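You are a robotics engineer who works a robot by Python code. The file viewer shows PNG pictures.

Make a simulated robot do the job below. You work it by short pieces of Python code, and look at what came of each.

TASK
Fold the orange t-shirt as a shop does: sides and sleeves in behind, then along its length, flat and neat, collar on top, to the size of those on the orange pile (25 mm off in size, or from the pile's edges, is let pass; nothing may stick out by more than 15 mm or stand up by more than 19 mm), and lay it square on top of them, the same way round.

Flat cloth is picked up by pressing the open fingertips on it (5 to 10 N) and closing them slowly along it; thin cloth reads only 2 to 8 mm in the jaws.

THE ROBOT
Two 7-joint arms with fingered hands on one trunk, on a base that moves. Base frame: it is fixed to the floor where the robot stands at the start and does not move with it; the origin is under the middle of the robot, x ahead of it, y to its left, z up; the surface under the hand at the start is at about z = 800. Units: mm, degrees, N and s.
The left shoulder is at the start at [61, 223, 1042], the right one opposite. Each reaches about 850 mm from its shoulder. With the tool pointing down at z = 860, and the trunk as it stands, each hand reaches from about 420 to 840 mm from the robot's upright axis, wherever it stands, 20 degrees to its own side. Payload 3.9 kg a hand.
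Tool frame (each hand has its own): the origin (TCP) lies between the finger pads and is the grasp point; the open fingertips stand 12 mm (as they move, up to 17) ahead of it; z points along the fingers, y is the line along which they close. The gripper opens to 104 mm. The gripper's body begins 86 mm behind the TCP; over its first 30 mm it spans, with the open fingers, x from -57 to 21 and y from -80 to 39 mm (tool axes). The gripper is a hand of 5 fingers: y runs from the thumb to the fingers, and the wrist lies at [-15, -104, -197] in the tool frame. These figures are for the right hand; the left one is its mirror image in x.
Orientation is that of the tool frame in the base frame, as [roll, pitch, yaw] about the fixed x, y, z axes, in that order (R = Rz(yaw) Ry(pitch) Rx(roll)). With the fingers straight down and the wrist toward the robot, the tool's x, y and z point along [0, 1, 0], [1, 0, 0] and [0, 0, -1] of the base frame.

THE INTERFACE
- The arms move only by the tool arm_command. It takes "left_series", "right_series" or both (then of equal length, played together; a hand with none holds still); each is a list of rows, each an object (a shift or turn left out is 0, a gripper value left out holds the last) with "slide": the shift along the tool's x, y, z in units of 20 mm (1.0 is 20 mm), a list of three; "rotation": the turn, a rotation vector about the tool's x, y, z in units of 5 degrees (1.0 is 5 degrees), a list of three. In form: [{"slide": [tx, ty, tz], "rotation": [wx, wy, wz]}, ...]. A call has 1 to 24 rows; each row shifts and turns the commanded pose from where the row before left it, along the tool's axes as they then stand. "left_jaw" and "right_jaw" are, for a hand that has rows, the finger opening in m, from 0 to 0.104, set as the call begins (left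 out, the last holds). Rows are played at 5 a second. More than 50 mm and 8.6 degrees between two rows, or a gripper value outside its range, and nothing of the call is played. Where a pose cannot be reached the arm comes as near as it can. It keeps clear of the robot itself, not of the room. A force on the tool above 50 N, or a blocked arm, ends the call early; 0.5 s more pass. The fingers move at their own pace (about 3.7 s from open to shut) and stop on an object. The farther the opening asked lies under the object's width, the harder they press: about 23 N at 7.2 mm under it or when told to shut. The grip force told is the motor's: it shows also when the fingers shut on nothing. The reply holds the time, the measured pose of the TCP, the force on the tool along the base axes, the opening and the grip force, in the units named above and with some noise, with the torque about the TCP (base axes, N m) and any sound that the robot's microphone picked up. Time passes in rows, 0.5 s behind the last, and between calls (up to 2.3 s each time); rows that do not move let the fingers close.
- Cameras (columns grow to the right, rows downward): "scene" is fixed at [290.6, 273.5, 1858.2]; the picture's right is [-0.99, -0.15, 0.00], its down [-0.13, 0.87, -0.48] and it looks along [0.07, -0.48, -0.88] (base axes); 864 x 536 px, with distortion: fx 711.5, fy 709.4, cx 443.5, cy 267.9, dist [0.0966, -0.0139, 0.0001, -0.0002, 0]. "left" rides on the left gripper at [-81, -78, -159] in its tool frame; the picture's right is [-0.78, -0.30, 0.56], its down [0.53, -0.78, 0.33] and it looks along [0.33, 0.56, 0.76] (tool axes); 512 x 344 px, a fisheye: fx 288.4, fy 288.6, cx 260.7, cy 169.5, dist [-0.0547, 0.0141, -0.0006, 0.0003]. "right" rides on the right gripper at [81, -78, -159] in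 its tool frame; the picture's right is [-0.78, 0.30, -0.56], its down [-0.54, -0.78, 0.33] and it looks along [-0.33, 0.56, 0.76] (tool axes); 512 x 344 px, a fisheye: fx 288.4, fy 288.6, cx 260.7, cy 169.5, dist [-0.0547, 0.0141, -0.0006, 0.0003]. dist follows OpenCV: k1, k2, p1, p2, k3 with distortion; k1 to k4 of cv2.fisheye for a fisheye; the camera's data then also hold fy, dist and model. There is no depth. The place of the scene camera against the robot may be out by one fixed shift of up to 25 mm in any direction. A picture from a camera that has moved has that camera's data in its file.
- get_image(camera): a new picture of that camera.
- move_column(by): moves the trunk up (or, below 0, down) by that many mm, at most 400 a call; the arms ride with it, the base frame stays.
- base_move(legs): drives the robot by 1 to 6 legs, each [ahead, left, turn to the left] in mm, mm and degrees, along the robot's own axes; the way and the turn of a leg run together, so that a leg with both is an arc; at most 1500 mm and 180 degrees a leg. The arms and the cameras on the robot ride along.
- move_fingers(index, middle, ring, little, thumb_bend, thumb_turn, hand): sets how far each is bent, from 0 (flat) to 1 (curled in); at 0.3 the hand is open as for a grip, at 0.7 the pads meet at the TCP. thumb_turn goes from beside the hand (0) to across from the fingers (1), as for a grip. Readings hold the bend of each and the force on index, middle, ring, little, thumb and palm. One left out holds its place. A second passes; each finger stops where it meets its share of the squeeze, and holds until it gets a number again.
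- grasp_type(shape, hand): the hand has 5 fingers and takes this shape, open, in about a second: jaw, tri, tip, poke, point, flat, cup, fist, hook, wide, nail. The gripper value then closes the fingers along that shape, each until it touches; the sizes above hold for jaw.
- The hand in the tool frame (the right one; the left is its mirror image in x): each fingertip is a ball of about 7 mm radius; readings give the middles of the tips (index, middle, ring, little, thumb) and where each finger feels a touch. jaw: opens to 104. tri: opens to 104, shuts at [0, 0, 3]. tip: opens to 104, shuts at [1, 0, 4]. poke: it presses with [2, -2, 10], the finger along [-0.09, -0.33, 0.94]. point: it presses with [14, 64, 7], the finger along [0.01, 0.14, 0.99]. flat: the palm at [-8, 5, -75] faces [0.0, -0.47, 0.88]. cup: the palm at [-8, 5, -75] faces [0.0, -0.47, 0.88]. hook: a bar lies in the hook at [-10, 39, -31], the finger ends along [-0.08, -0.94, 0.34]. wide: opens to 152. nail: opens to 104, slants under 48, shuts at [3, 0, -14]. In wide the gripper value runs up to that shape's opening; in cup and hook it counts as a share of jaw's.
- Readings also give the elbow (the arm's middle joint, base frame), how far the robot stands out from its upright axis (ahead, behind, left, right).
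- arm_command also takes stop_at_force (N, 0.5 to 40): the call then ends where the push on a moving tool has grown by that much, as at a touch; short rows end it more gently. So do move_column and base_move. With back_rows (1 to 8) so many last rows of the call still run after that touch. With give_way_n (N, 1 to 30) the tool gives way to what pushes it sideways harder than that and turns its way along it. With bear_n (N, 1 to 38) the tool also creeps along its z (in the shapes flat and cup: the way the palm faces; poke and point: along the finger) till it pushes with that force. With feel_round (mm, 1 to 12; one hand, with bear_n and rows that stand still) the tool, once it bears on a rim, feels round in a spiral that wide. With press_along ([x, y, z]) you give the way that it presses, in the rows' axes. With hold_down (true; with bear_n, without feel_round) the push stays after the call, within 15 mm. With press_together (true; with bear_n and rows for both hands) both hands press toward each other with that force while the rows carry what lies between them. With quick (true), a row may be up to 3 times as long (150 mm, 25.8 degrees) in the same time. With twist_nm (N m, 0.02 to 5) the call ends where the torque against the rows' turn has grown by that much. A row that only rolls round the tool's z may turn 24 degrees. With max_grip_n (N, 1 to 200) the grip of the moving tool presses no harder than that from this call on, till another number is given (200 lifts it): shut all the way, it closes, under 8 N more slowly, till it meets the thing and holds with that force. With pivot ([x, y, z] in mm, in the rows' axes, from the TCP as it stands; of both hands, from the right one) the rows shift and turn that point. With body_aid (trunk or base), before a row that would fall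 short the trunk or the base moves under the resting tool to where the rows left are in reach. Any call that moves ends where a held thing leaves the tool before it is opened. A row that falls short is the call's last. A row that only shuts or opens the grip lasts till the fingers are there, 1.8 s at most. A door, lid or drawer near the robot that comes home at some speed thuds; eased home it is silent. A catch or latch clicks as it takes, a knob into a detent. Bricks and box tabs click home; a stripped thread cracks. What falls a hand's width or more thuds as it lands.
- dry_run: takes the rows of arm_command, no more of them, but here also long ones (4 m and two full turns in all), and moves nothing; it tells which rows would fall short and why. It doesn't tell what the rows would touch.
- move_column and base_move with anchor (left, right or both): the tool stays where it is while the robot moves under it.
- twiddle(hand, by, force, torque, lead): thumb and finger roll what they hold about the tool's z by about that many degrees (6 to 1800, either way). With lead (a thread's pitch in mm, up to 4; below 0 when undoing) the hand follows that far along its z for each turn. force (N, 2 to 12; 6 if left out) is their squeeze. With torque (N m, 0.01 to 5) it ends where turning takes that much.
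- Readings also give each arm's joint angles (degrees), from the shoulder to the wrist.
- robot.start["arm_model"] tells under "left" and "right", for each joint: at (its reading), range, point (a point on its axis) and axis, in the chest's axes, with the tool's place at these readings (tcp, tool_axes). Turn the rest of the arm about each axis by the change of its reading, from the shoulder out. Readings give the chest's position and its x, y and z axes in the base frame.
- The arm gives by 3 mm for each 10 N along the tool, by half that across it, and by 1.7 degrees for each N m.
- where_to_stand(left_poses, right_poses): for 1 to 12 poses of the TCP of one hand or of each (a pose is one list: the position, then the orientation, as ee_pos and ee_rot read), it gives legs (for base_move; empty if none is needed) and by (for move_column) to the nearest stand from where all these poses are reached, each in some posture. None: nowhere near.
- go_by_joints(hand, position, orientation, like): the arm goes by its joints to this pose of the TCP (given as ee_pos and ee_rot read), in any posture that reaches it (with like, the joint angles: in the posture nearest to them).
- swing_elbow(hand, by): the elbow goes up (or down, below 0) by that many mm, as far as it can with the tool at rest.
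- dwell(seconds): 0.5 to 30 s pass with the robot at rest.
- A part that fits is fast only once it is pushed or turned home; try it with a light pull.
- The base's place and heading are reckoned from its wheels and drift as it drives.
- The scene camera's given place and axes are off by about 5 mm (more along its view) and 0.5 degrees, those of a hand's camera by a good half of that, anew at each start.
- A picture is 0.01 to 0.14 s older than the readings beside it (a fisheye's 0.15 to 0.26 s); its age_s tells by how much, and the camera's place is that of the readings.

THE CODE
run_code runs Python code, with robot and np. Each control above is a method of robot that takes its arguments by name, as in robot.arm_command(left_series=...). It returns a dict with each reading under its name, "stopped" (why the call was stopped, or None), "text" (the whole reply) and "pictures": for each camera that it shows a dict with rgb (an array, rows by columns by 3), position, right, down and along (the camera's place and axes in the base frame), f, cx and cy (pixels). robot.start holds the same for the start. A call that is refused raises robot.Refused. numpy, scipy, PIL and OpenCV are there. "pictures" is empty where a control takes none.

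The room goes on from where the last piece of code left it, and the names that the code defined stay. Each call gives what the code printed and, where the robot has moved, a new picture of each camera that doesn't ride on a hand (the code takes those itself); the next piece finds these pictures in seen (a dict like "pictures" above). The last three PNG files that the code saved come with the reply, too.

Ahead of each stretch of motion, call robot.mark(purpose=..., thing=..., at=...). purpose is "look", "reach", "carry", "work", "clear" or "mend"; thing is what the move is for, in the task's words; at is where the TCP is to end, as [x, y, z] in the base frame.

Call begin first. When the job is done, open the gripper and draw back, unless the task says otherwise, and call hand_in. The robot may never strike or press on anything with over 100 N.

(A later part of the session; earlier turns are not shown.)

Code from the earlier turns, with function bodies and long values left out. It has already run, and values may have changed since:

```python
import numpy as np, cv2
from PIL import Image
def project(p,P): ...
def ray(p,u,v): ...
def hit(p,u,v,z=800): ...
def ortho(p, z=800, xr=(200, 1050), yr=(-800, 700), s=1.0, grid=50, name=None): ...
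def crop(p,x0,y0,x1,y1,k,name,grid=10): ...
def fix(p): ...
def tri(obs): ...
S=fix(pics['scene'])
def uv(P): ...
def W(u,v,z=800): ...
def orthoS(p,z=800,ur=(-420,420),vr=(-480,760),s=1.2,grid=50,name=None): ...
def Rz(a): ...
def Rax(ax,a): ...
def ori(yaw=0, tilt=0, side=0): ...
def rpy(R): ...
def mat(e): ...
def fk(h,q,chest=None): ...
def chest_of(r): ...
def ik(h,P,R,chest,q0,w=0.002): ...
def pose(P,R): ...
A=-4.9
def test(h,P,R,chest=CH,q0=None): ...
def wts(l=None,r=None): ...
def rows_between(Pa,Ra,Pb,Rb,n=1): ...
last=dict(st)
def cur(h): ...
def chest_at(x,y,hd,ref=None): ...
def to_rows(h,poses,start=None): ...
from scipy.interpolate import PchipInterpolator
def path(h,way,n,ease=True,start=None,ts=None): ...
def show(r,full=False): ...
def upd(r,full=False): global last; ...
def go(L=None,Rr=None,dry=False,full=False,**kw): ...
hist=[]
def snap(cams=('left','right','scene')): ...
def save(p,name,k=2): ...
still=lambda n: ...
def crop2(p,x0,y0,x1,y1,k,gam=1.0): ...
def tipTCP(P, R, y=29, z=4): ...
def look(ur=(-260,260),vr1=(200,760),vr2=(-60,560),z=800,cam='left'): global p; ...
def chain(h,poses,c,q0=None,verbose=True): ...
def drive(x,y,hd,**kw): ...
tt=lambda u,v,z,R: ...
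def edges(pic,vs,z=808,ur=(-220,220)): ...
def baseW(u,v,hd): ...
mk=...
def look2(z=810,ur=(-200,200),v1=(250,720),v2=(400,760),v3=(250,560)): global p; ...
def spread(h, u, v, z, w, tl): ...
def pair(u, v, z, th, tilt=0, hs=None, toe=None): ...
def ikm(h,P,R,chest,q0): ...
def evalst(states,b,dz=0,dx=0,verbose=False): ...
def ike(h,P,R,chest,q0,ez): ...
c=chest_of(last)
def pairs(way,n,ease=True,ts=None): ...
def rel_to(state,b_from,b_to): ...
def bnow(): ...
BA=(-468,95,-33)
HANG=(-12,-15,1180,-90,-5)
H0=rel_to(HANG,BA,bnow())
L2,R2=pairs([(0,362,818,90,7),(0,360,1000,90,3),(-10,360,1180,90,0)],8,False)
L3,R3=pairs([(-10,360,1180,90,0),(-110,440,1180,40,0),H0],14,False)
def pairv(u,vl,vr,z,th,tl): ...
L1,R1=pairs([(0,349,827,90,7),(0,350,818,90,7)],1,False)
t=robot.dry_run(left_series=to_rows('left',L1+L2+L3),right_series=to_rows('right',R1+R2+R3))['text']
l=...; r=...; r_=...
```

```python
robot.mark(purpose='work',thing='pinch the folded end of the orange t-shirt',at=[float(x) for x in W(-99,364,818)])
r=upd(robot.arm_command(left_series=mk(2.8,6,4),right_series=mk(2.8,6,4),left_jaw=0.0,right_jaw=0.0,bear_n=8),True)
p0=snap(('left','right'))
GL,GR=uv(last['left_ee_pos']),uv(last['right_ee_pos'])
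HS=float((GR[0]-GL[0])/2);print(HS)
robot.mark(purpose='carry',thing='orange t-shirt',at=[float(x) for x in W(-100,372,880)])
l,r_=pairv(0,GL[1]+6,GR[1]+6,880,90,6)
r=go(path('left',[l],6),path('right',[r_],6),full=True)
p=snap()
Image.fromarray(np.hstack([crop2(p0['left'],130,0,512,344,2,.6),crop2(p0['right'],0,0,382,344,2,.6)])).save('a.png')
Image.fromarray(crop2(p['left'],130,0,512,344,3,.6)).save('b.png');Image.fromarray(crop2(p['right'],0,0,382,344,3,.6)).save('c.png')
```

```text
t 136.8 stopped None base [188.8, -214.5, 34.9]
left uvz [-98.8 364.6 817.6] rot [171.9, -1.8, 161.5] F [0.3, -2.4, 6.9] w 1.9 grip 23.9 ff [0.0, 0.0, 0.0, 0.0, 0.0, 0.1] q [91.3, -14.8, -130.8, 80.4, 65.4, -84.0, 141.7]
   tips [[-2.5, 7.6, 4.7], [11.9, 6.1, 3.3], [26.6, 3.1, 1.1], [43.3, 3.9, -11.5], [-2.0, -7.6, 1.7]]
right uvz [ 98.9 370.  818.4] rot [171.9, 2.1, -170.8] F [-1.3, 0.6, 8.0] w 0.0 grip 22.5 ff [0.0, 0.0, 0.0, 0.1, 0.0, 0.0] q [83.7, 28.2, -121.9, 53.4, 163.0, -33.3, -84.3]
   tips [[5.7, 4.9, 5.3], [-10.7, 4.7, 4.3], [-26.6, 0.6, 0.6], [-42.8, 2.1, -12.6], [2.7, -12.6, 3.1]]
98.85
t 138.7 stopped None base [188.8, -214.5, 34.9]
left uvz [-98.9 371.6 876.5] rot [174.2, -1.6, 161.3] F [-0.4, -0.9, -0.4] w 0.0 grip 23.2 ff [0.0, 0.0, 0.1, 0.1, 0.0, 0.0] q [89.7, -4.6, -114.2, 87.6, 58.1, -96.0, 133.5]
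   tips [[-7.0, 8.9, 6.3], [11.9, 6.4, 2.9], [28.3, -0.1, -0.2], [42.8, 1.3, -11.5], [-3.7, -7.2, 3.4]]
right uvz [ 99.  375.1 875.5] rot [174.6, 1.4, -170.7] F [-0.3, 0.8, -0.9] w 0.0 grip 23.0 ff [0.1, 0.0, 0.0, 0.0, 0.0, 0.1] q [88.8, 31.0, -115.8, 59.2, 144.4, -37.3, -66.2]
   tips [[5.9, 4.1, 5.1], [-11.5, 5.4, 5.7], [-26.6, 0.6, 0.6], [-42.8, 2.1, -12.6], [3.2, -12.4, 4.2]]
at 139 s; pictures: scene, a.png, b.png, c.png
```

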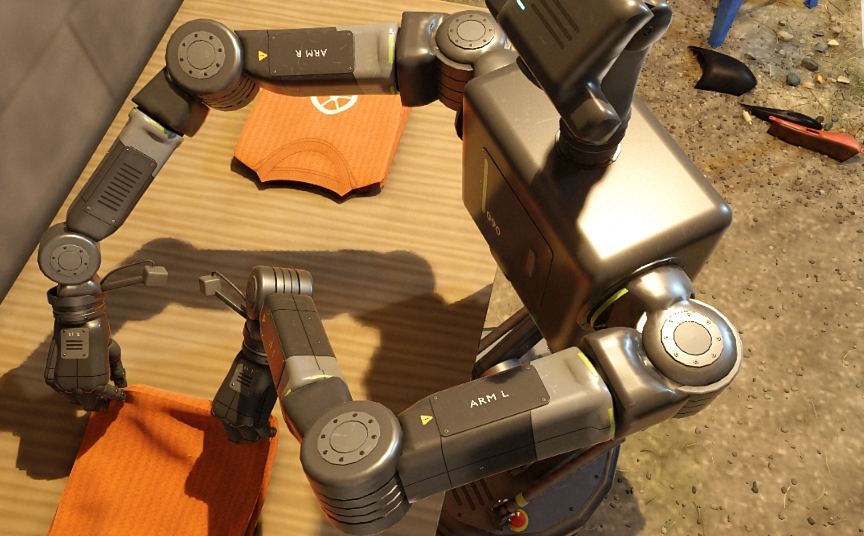

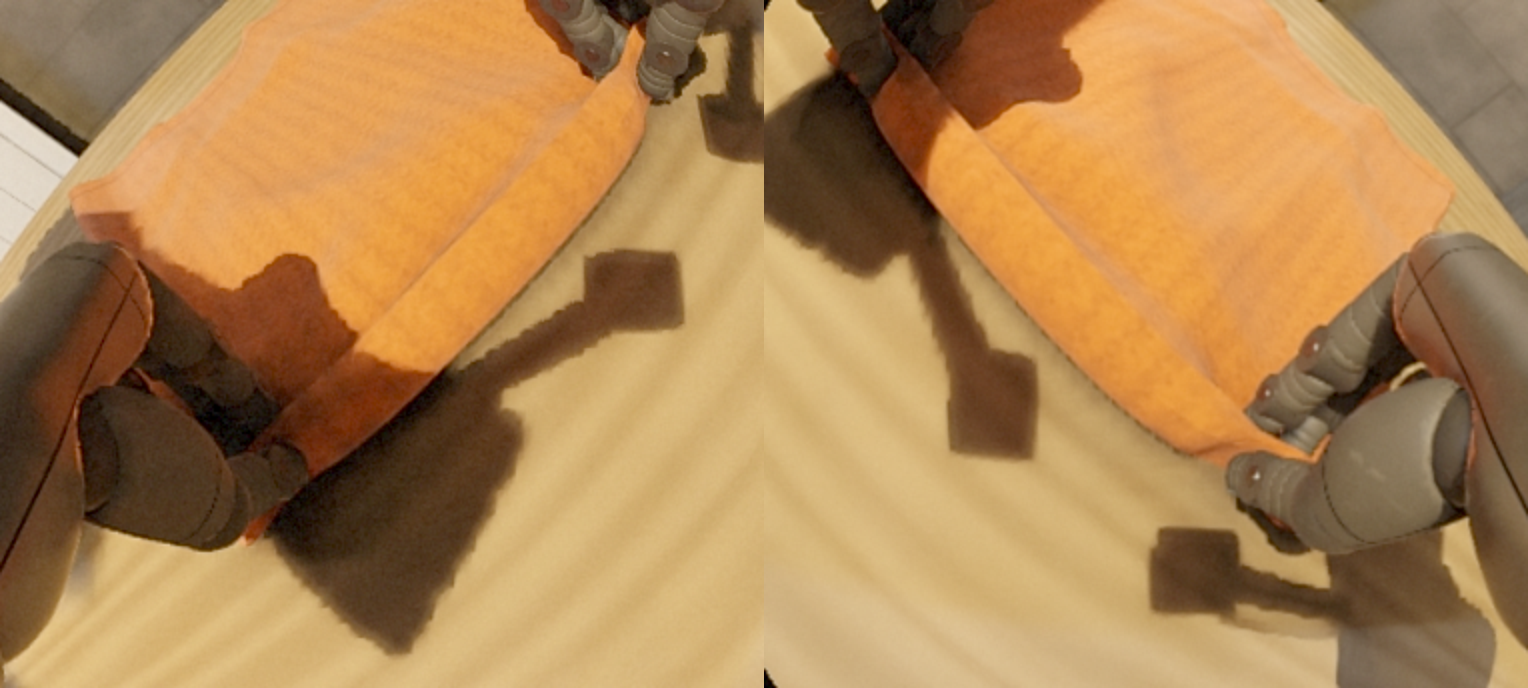

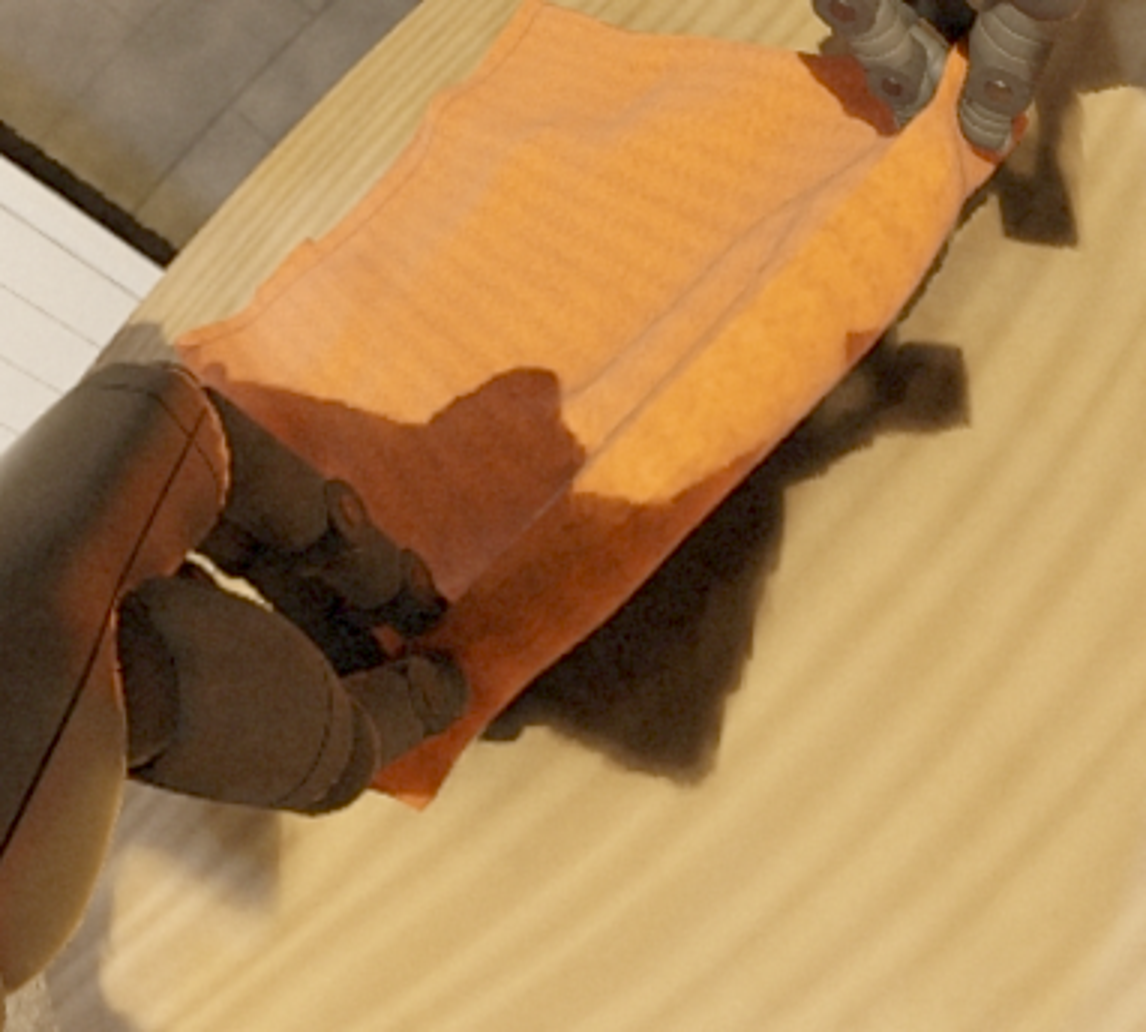

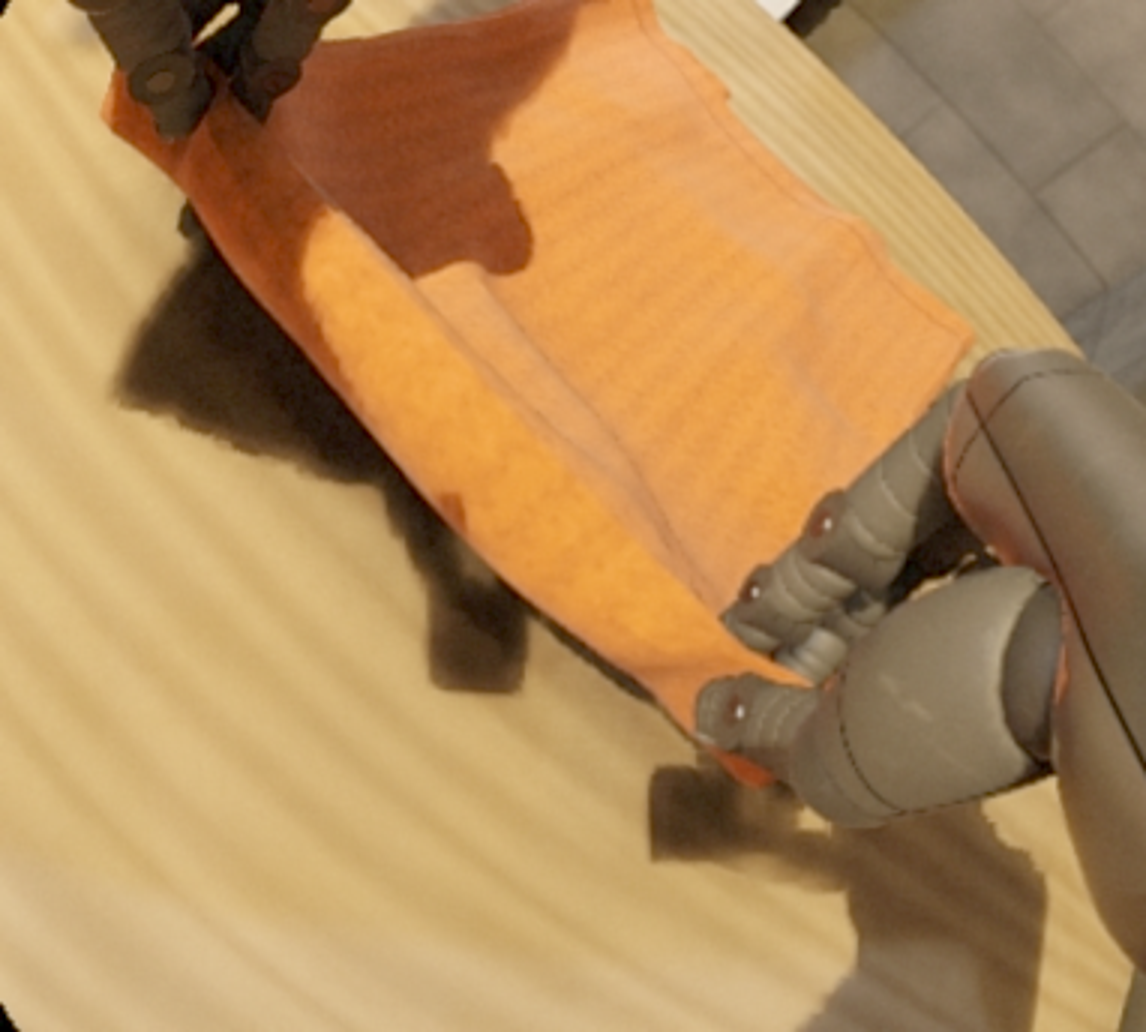

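```python
HS=99.5
robot.mark(purpose='carry',thing='orange t-shirt',at=[float(x) for x in W(-110,375,1180)])
L,Rr=pairs([(0,373,877,90,6),(0,385,1020,90,3),(-10,375,1180,90,0)],20)
t=robot.dry_run(left_series=to_rows('left',L),right_series=to_rows('right',Rr))['text'];print(t)
if t.startswith('every row'):
    r=go(L,Rr,full=True);print(r['left_elbow'],r['right_elbow'])
    p=snap();save(p['left'],'a.png');save(p['right'],'b.png')
```

```text
every row is in reach
left fingertips at the last pose, as now bent (base frame): [[582.0, 32.0, 1174.0], [563.0, 35.0, 1177.0], [546.0, 35.0, 1180.0], [533.0, 42.0, 1192.0], [574.0, 18.0, 1177.0]]
right fingertips at the last pose, as now bent (base frame): [[765.0, 10.0, 1174.0], [782.0, 14.0, 1175.0], [798.0, 11.0, 1179.0], [813.0, 16.0, 1192.0], [770.0, -5.0, 1175.0]]
t 144.3 stopped None base [188.8, -214.5, 34.9]
left uvz [-111.   376.5 1179.7] rot [-179.8, 0.1, 161.1] F [0.1, 0.4, -1.1] w 0.0 grip 22.1 ff [0.0, 0.0, 0.1, 0.1, 0.1, 0.0] q [125.0, 4.0, -97.8, 88.4, 90.6, -102.9, 114.2]
   tips [[-7.8, 9.0, 5.5], [11.9, 6.4, 2.9], [28.3, -0.1, -0.2], [42.8, 1.3, -11.5], [-4.3, -6.7, 2.8]]
right uvz [  89.   374.8 1179.6] rot [180.0, 0.1, -171.2] F [0.0, 0.8, -0.8] w 0.0 grip 23.3 ff [0.0, 0.0, 0.0, 0.0, 0.1, 0.1] q [117.4, 27.7, -109.9, 54.9, 136.6, -69.0, -42.1]
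   tips [[5.9, 4.1, 5.1], [-11.6, 4.1, 4.8], [-26.6, 0.6, 0.6], [-42.8, 2.1, -12.6], [3.2, -12.4, 4.2]]
[299.0, 138.0, 1385.0] [632.0, -343.0, 1331.0]
at 145 s; pictures: scene, a.png, b.png
```

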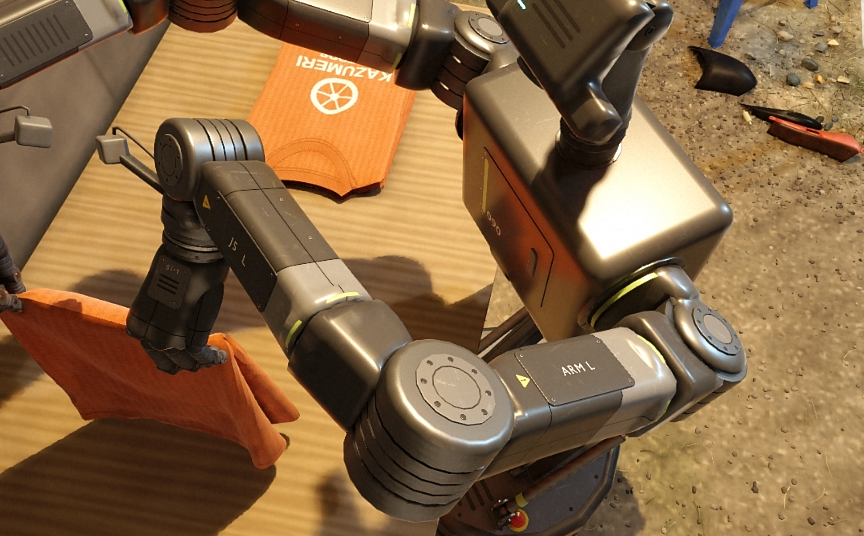

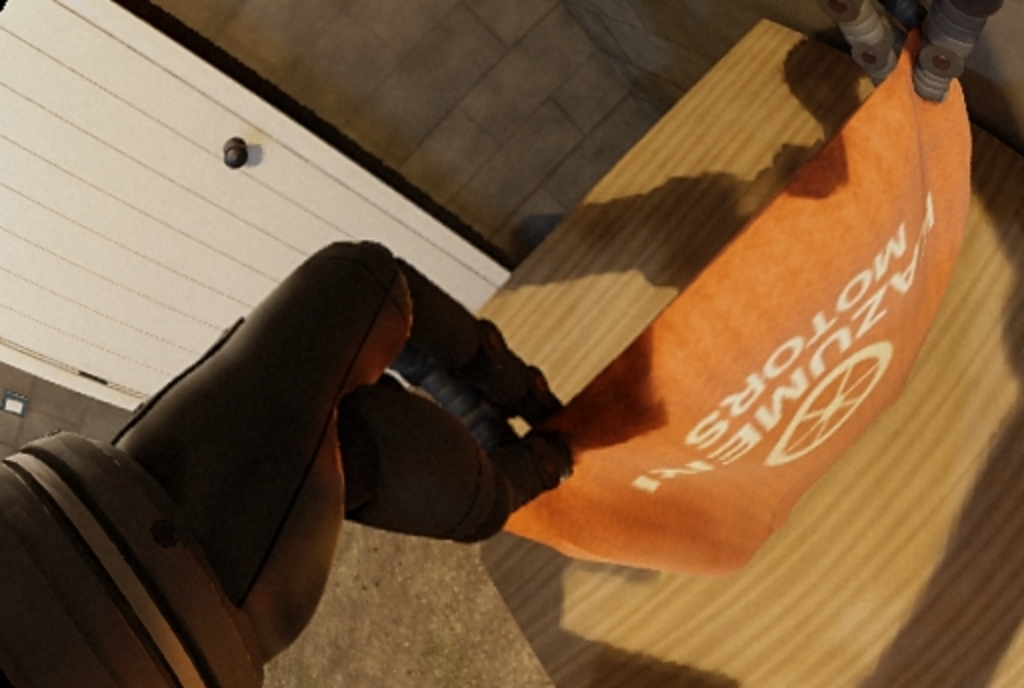

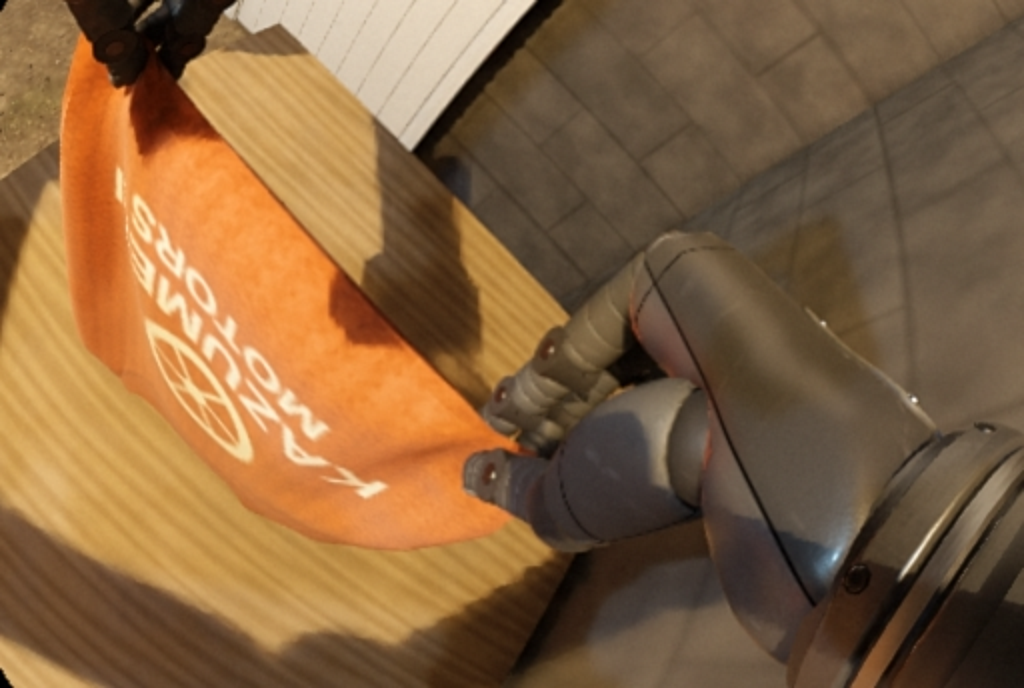

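```python
Image.fromarray(np.hstack([crop2(p['left'],300,70,500,300,4),crop2(p['right'],20,60,220,290,4)])).save('a.png')
Image.fromarray(crop2(p['scene'],0,270,330,500,5,0.7)).save('b.png')
X,e=tri([(p['left'],414.5,202.5),(p['right'],99.5,197)]);print('hub',uv(X),e)
Sx=fix(hist[0]['scene']);hh=hist[16] if 0 else None
for i,h in enumerate(hist): print(i,list(h.keys()),uv(h['left']['position']))
```

```text
hub [ -15.   346.7 1030.9] [array([0.9, 1. ]), array([ 0.9, -1. ])]
0 ['left', 'right', 'scene'] [-415.2  416.6 1012. ]
1 ['left', 'right'] [-403.4  422.   974. ]
2 ['left', 'right'] [-382.7  421.5  974.2]
3 ['left', 'right', 'scene'] [-313.   422.3 1078.4]
4 ['left', 'right', 'scene'] [-168.   421.8 1139. ]
5 ['left', 'right', 'scene'] [  17.4  421.3 1010.7]
6 ['left', 'right', 'scene'] [ -22.7  423.7 1046.2]
7 ['left', 'right', 'scene'] [   9.4  405.  1059.1]
8 ['left', 'right', 'scene'] [ 256.2  421.4 1005.5]
9 ['left', 'right'] [226.4 418.1 974.4]
10 ['left', 'right', 'scene'] [  61.   415.6 1107.6]
11 ['left', 'right', 'scene'] [-113.2  414.6  980.1]
12 ['left', 'right', 'scene'] [ -54.3  416.8 1045.8]
13 ['left', 'right', 'scene'] [-160.8  411.4 1073.5]
14 ['left', 'right', 'scene'] [ 41.3 418.9 996.1]
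15 ['left', 'right', 'scene'] [-124.8  420.2 1159.4]
16 ['left', 'right', 'scene'] [-165.3  104.7 1010.8]
17 ['left', 'right'] [-167.1  128.4  976.6]
18 ['left', 'right', 'scene'] [-167.8  148.6 1031.9]
19 ['left', 'right', 'scene'] [-169.1  421.9 1198.2]
20 ['left', 'right', 'scene'] [-169.9  723.1  968.4]
21 ['left', 'right', 'scene'] [-169.   682.7 1049.9]
22 ['left', 'right'] [-182.6  599.7  994.6]
23 ['left', 'right', 'scene'] [-182.3  669.3  983. ]
24 ['left', 'right', 'scene'] [-181.8  669.1 1132. ]
25 ['left', 'right', 'scene'] [ -43.3  233.9 1015.7]
26 ['left', 'right'] [-42.5 230.8 961.3]
27 ['left', 'right'] [-39.  247.6 963. ]
28 ['left', 'right', 'scene'] [ -38.3  260.1 1025.9]
29 ['left', 'right', 'scene'] [ -51.3  281.4 1341.1]
at 145 s; pictures: a.png, b.png
```

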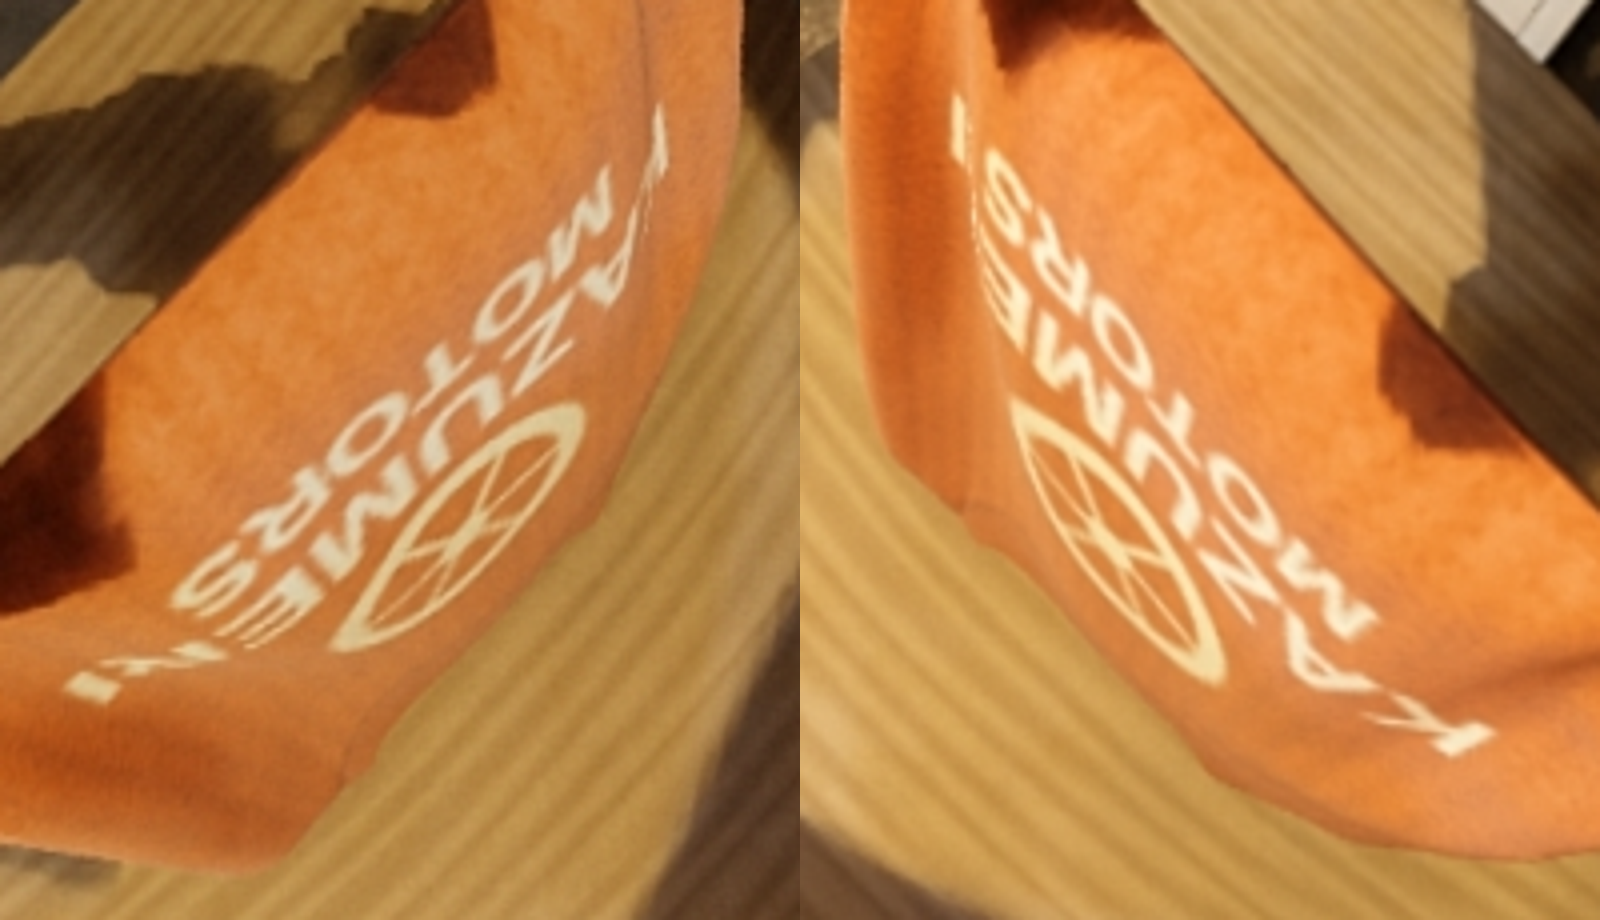

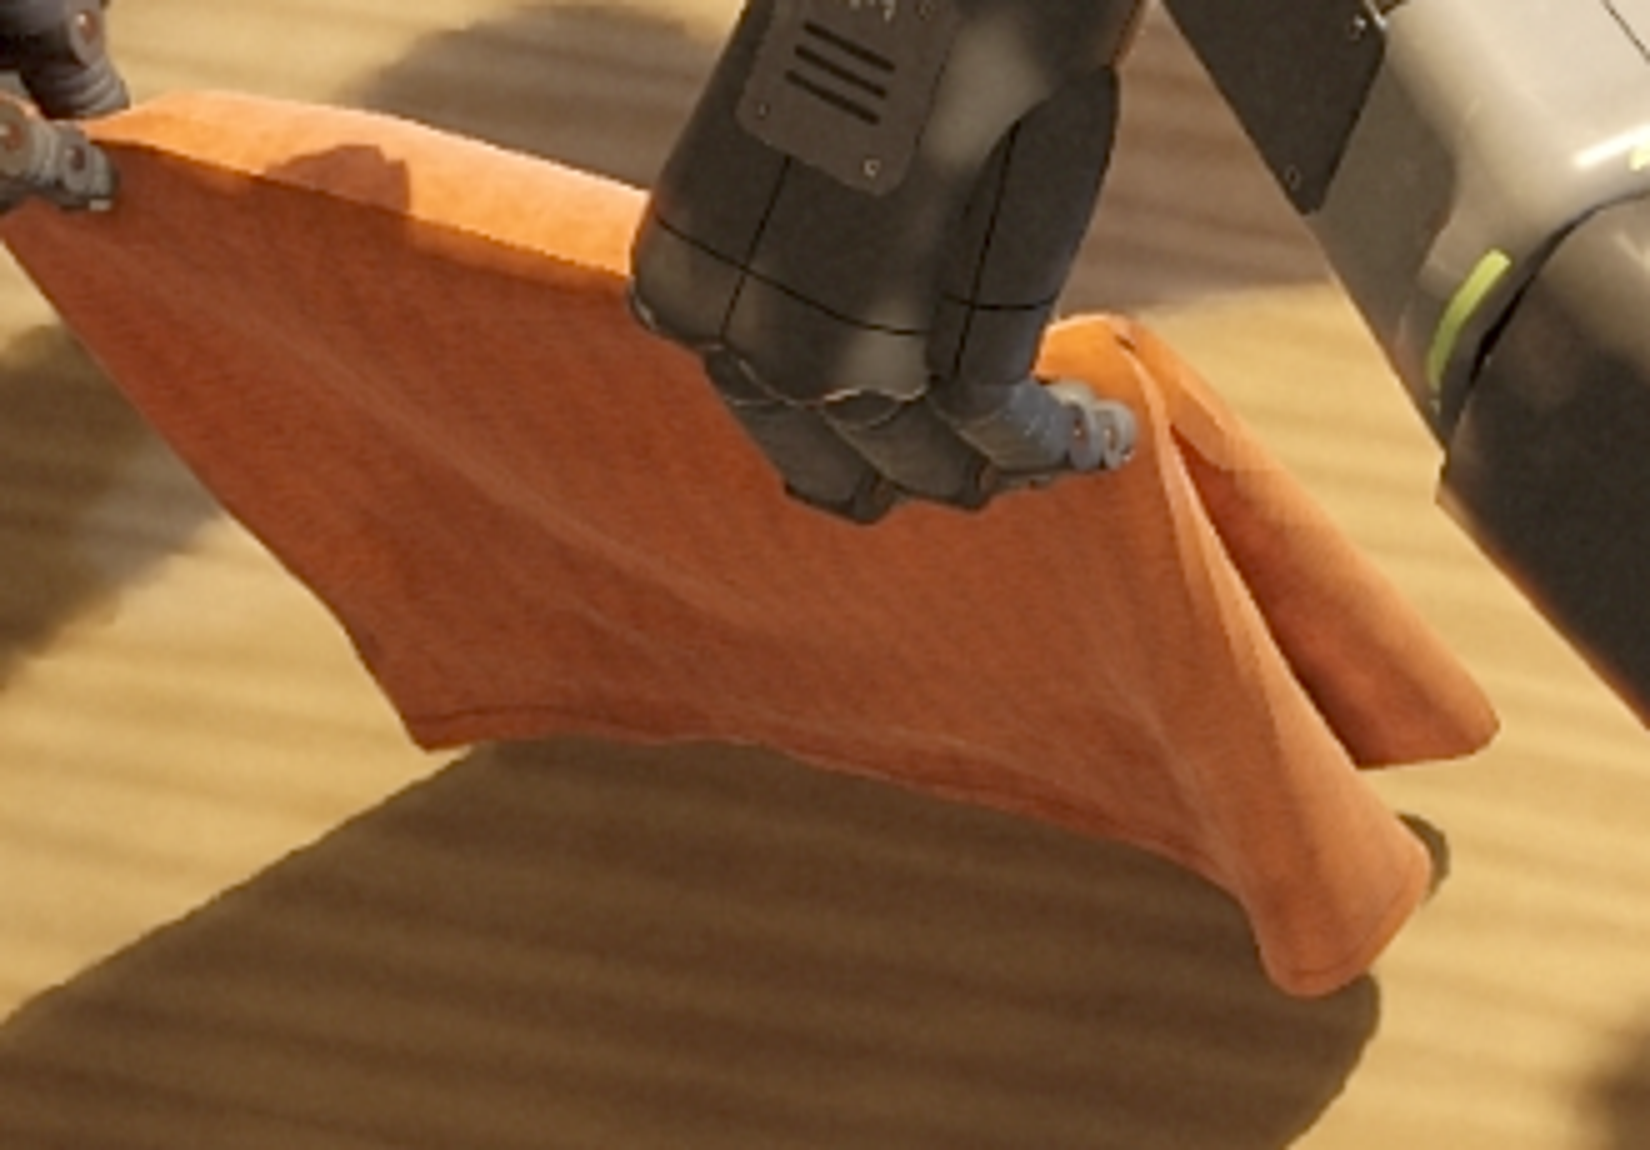

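```python
HS=101
BA=(-468,110,-33);HANG=(-12,0,1205,-90,-5)
H0=rel_to(HANG,BA,bnow());print(np.round(H0))
L,Rr=pairs([(-10,375,1180,90,0),(-110,445,1200,40,0),H0],24)
print(max(np.linalg.norm(x['rotation']) for x in to_rows('left',L))*5)
t=robot.dry_run(left_series=to_rows('left',L),right_series=to_rows('right',Rr))['text'];print(t)
if t.startswith('every row'):
    robot.mark(purpose='carry',thing='orange t-shirt',at=[float(x) for x in pair(*HANG)[0][0]])
    r=go(L,Rr);print(r['left_elbow'],r['right_elbow'])
    p=snap();save(p['left'],'a.png');save(p['right'],'b.png')
```

```text
[-233.  507. 1205.  -17.   -5.]
5.985464447020513
every row is in reach
left fingertips at the last pose, as now bent (base frame): [[503.0, 248.0, 1198.0], [512.0, 267.0, 1201.0], [517.0, 282.0, 1204.0], [529.0, 293.0, 1216.0], [494.0, 260.0, 1204.0]]
right fingertips at the last pose, as now bent (base frame): [[428.0, 78.0, 1200.0], [425.0, 61.0, 1200.0], [420.0, 46.0, 1204.0], [420.0, 30.0, 1216.0], [412.0, 78.0, 1202.0]]
t 153.0 stopped None base [188.8, -214.5, 34.9]
left uvz [-202.6  603.1 1205.1] rot [-175.2, 1.2, 54.0] F [-0.6, -0.4, -0.7] w 0.0 grip 22.9 ff [0.0, 0.0, 0.0, 0.0, 0.0, 0.0] q [108.8, 40.2, -80.6, 68.5, 116.4, -89.2, -35.7]
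right uvz [-263.1  410.2 1205. ] rot [-175.2, -1.1, 82.1] F [0.0, 0.8, -1.1] w 0.0 grip 23.1 ff [0.1, 0.0, 0.0, 0.1, 0.0, 0.0] q [139.3, -8.6, -100.0, 84.1, 113.6, -100.3, 127.1]
[168.0, 283.0, 1287.0] [470.0, -206.0, 1441.0]
at 153 s; pictures: scene, a.png, b.png
```

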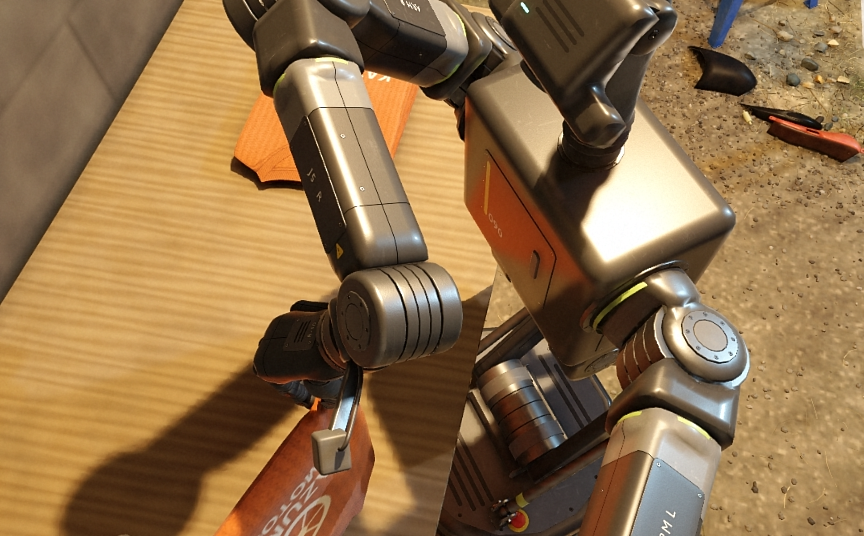

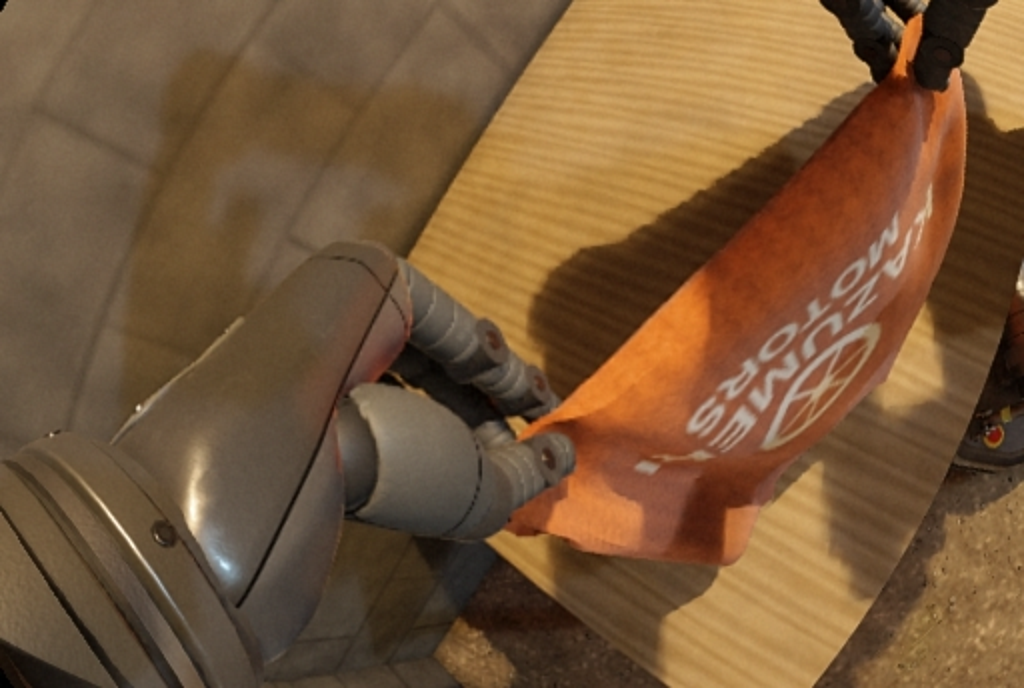

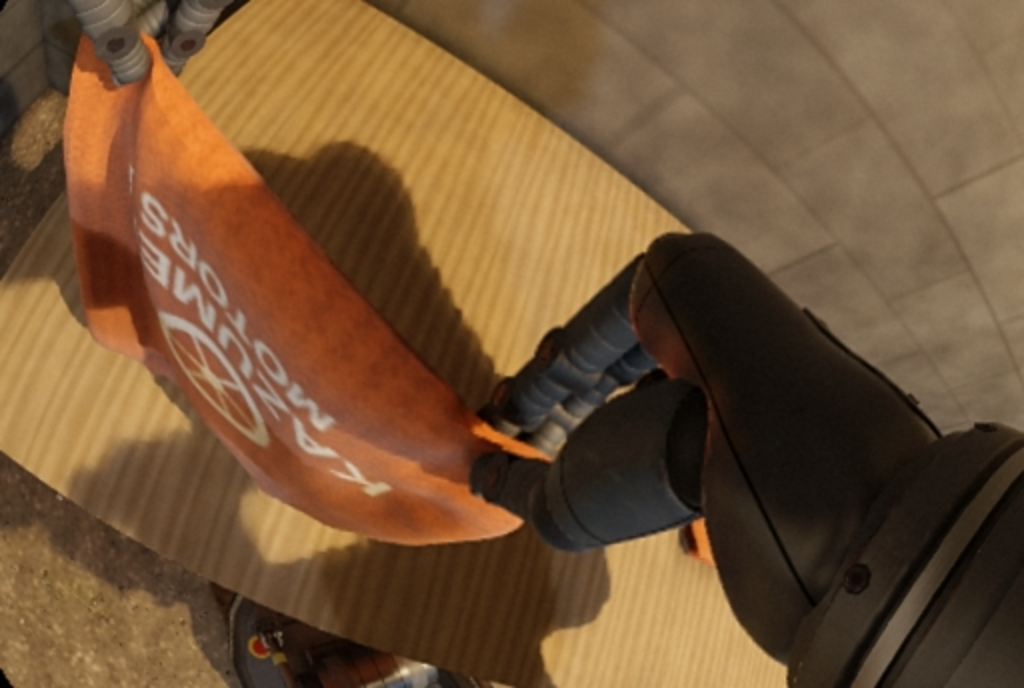

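```python
r=drive(*baseW(*BA))
print(bnow())
p=snap();save(p['left'],'a.png');save(p['right'],'b.png')
```

```text
t 157.2 stopped None base [194.0, -204.5, -36.9]
left uvz [  91.1   10.4 1204.7] rot [-175.2, 1.3, -18.1] F [-0.2, 0.1, -0.9] w 0.0 grip 23.1 ff [0.0, 0.0, 0.0, 0.0, 0.0, 0.1] q [108.7, 40.2, -80.6, 68.5, 116.4, -89.2, -35.7]
right uvz [-111.4    8.8 1204.8] rot [-175.2, -1.0, 10.0] F [0.9, -0.4, -0.6] w 0.0 grip 23.1 ff [0.0, 0.0, 0.0, 0.0, 0.1, 0.0] q [139.3, -8.7, -100.0, 84.0, 113.6, -100.3, 127.1]
(np.float64(-468.5), np.float64(114.4), -32.0)
at 157 s; pictures: scene, a.png, b.png
```

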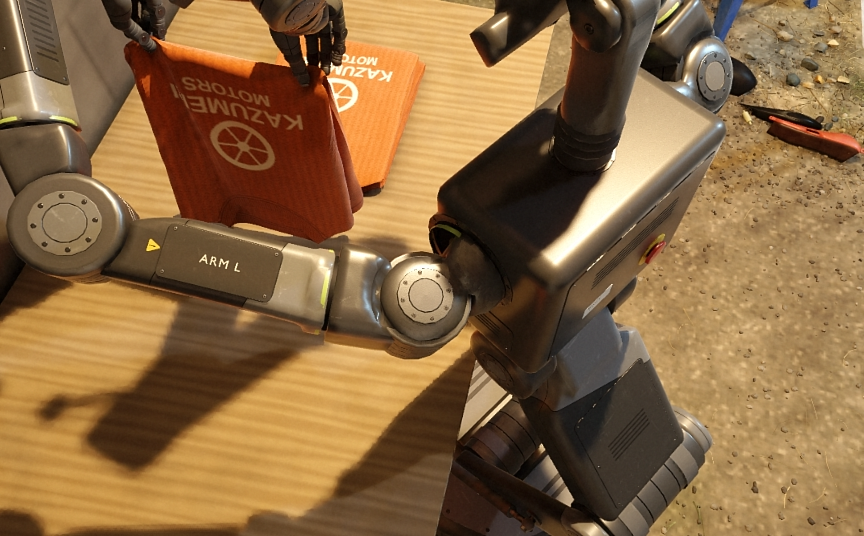

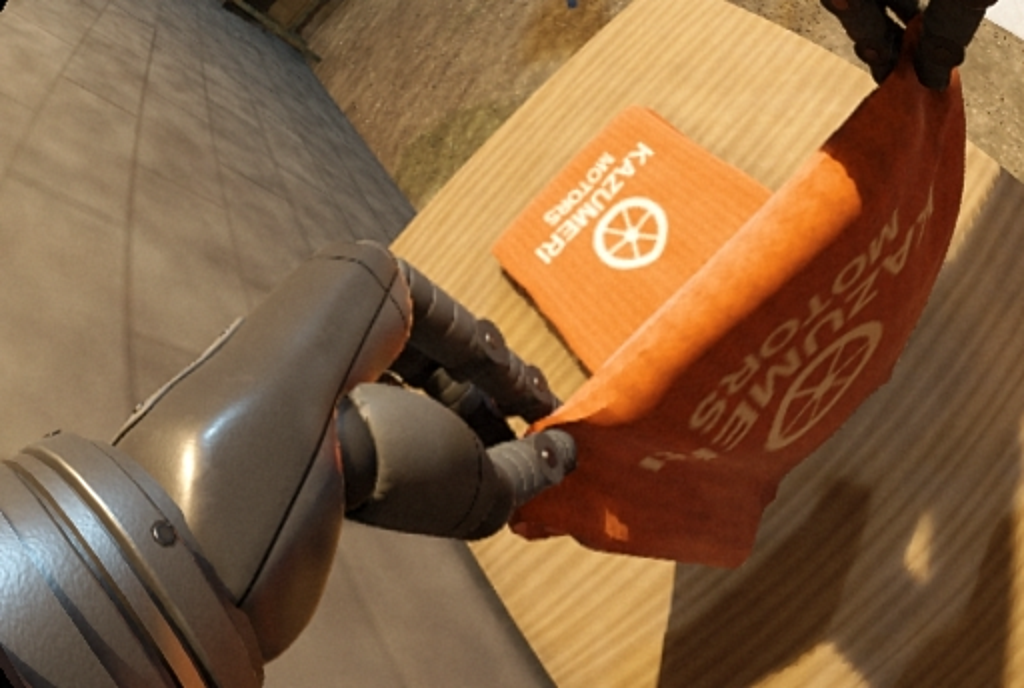

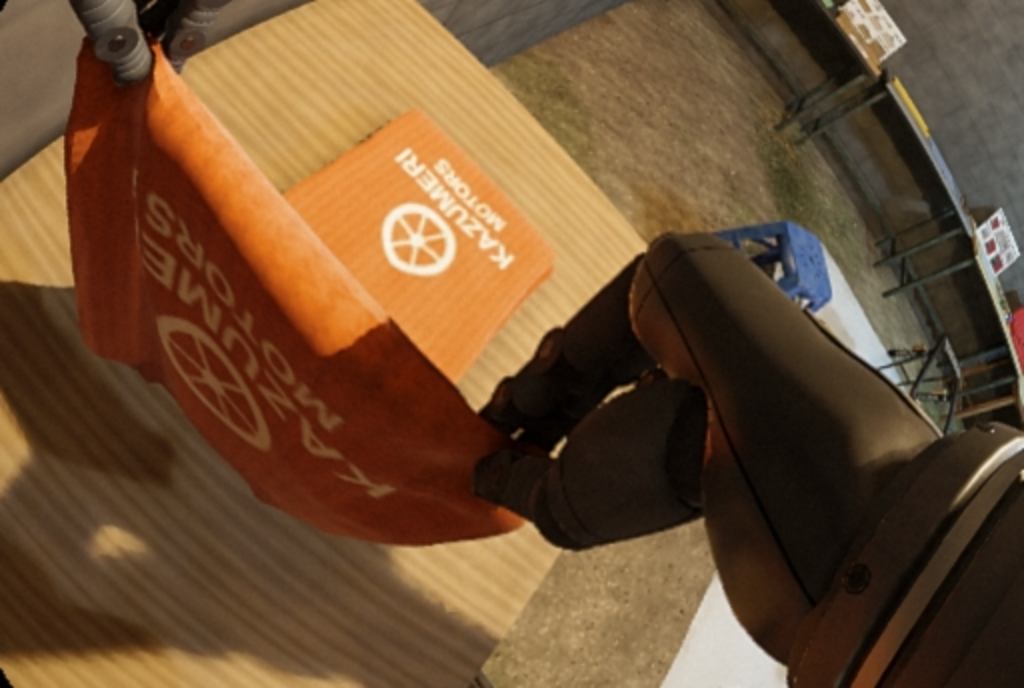

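```python
Image.fromarray(np.hstack([orthoS(p['left'],z=835,ur=(-200,200),vr=(-450,-100),s=1.7),orthoS(p['right'],z=835,ur=(-200,200),vr=(-450,-100),s=1.7),orthoS(hist[0]['scene'],z=835,ur=(-200,200),vr=(-450,-100),s=1.7)])).save('a.png')
Image.fromarray(crop2(p['scene'],110,20,400,260,5,0.7)).save('b.png')
S2=fix(p['scene'])
X,e=tri([(p['left'],315.5,117),(p['right'],209,119.5)]);print('pile hub',uv(X),e)
X,e=tri([(p['left'],315.5,117),(p['right'],209,119.5),(S,333.5,95.5)]);print('pile hub3',uv(X),e)
X,e=tri([(p['left'],411,194),(p['right'],105,192)]);print('own hub',uv(X),e, project(S2,X))
```

```text
pile hub [ -10.5 -258.3  849.9] [array([0.1, 0.1]), array([ 0.1, -0.1])]
pile hub3 [ -10.3 -268.5  831.9] [array([0.1, 1.1]), array([-0.1,  0.7]), array([ 0.5, -1.6])]
own hub [  -7.9   41.2 1060.1] [array([1.3, 1.3]), array([ 1.2, -1.4])] [[243.42107864 143.63608521]]
at 157 s; pictures: a.png, b.png
```

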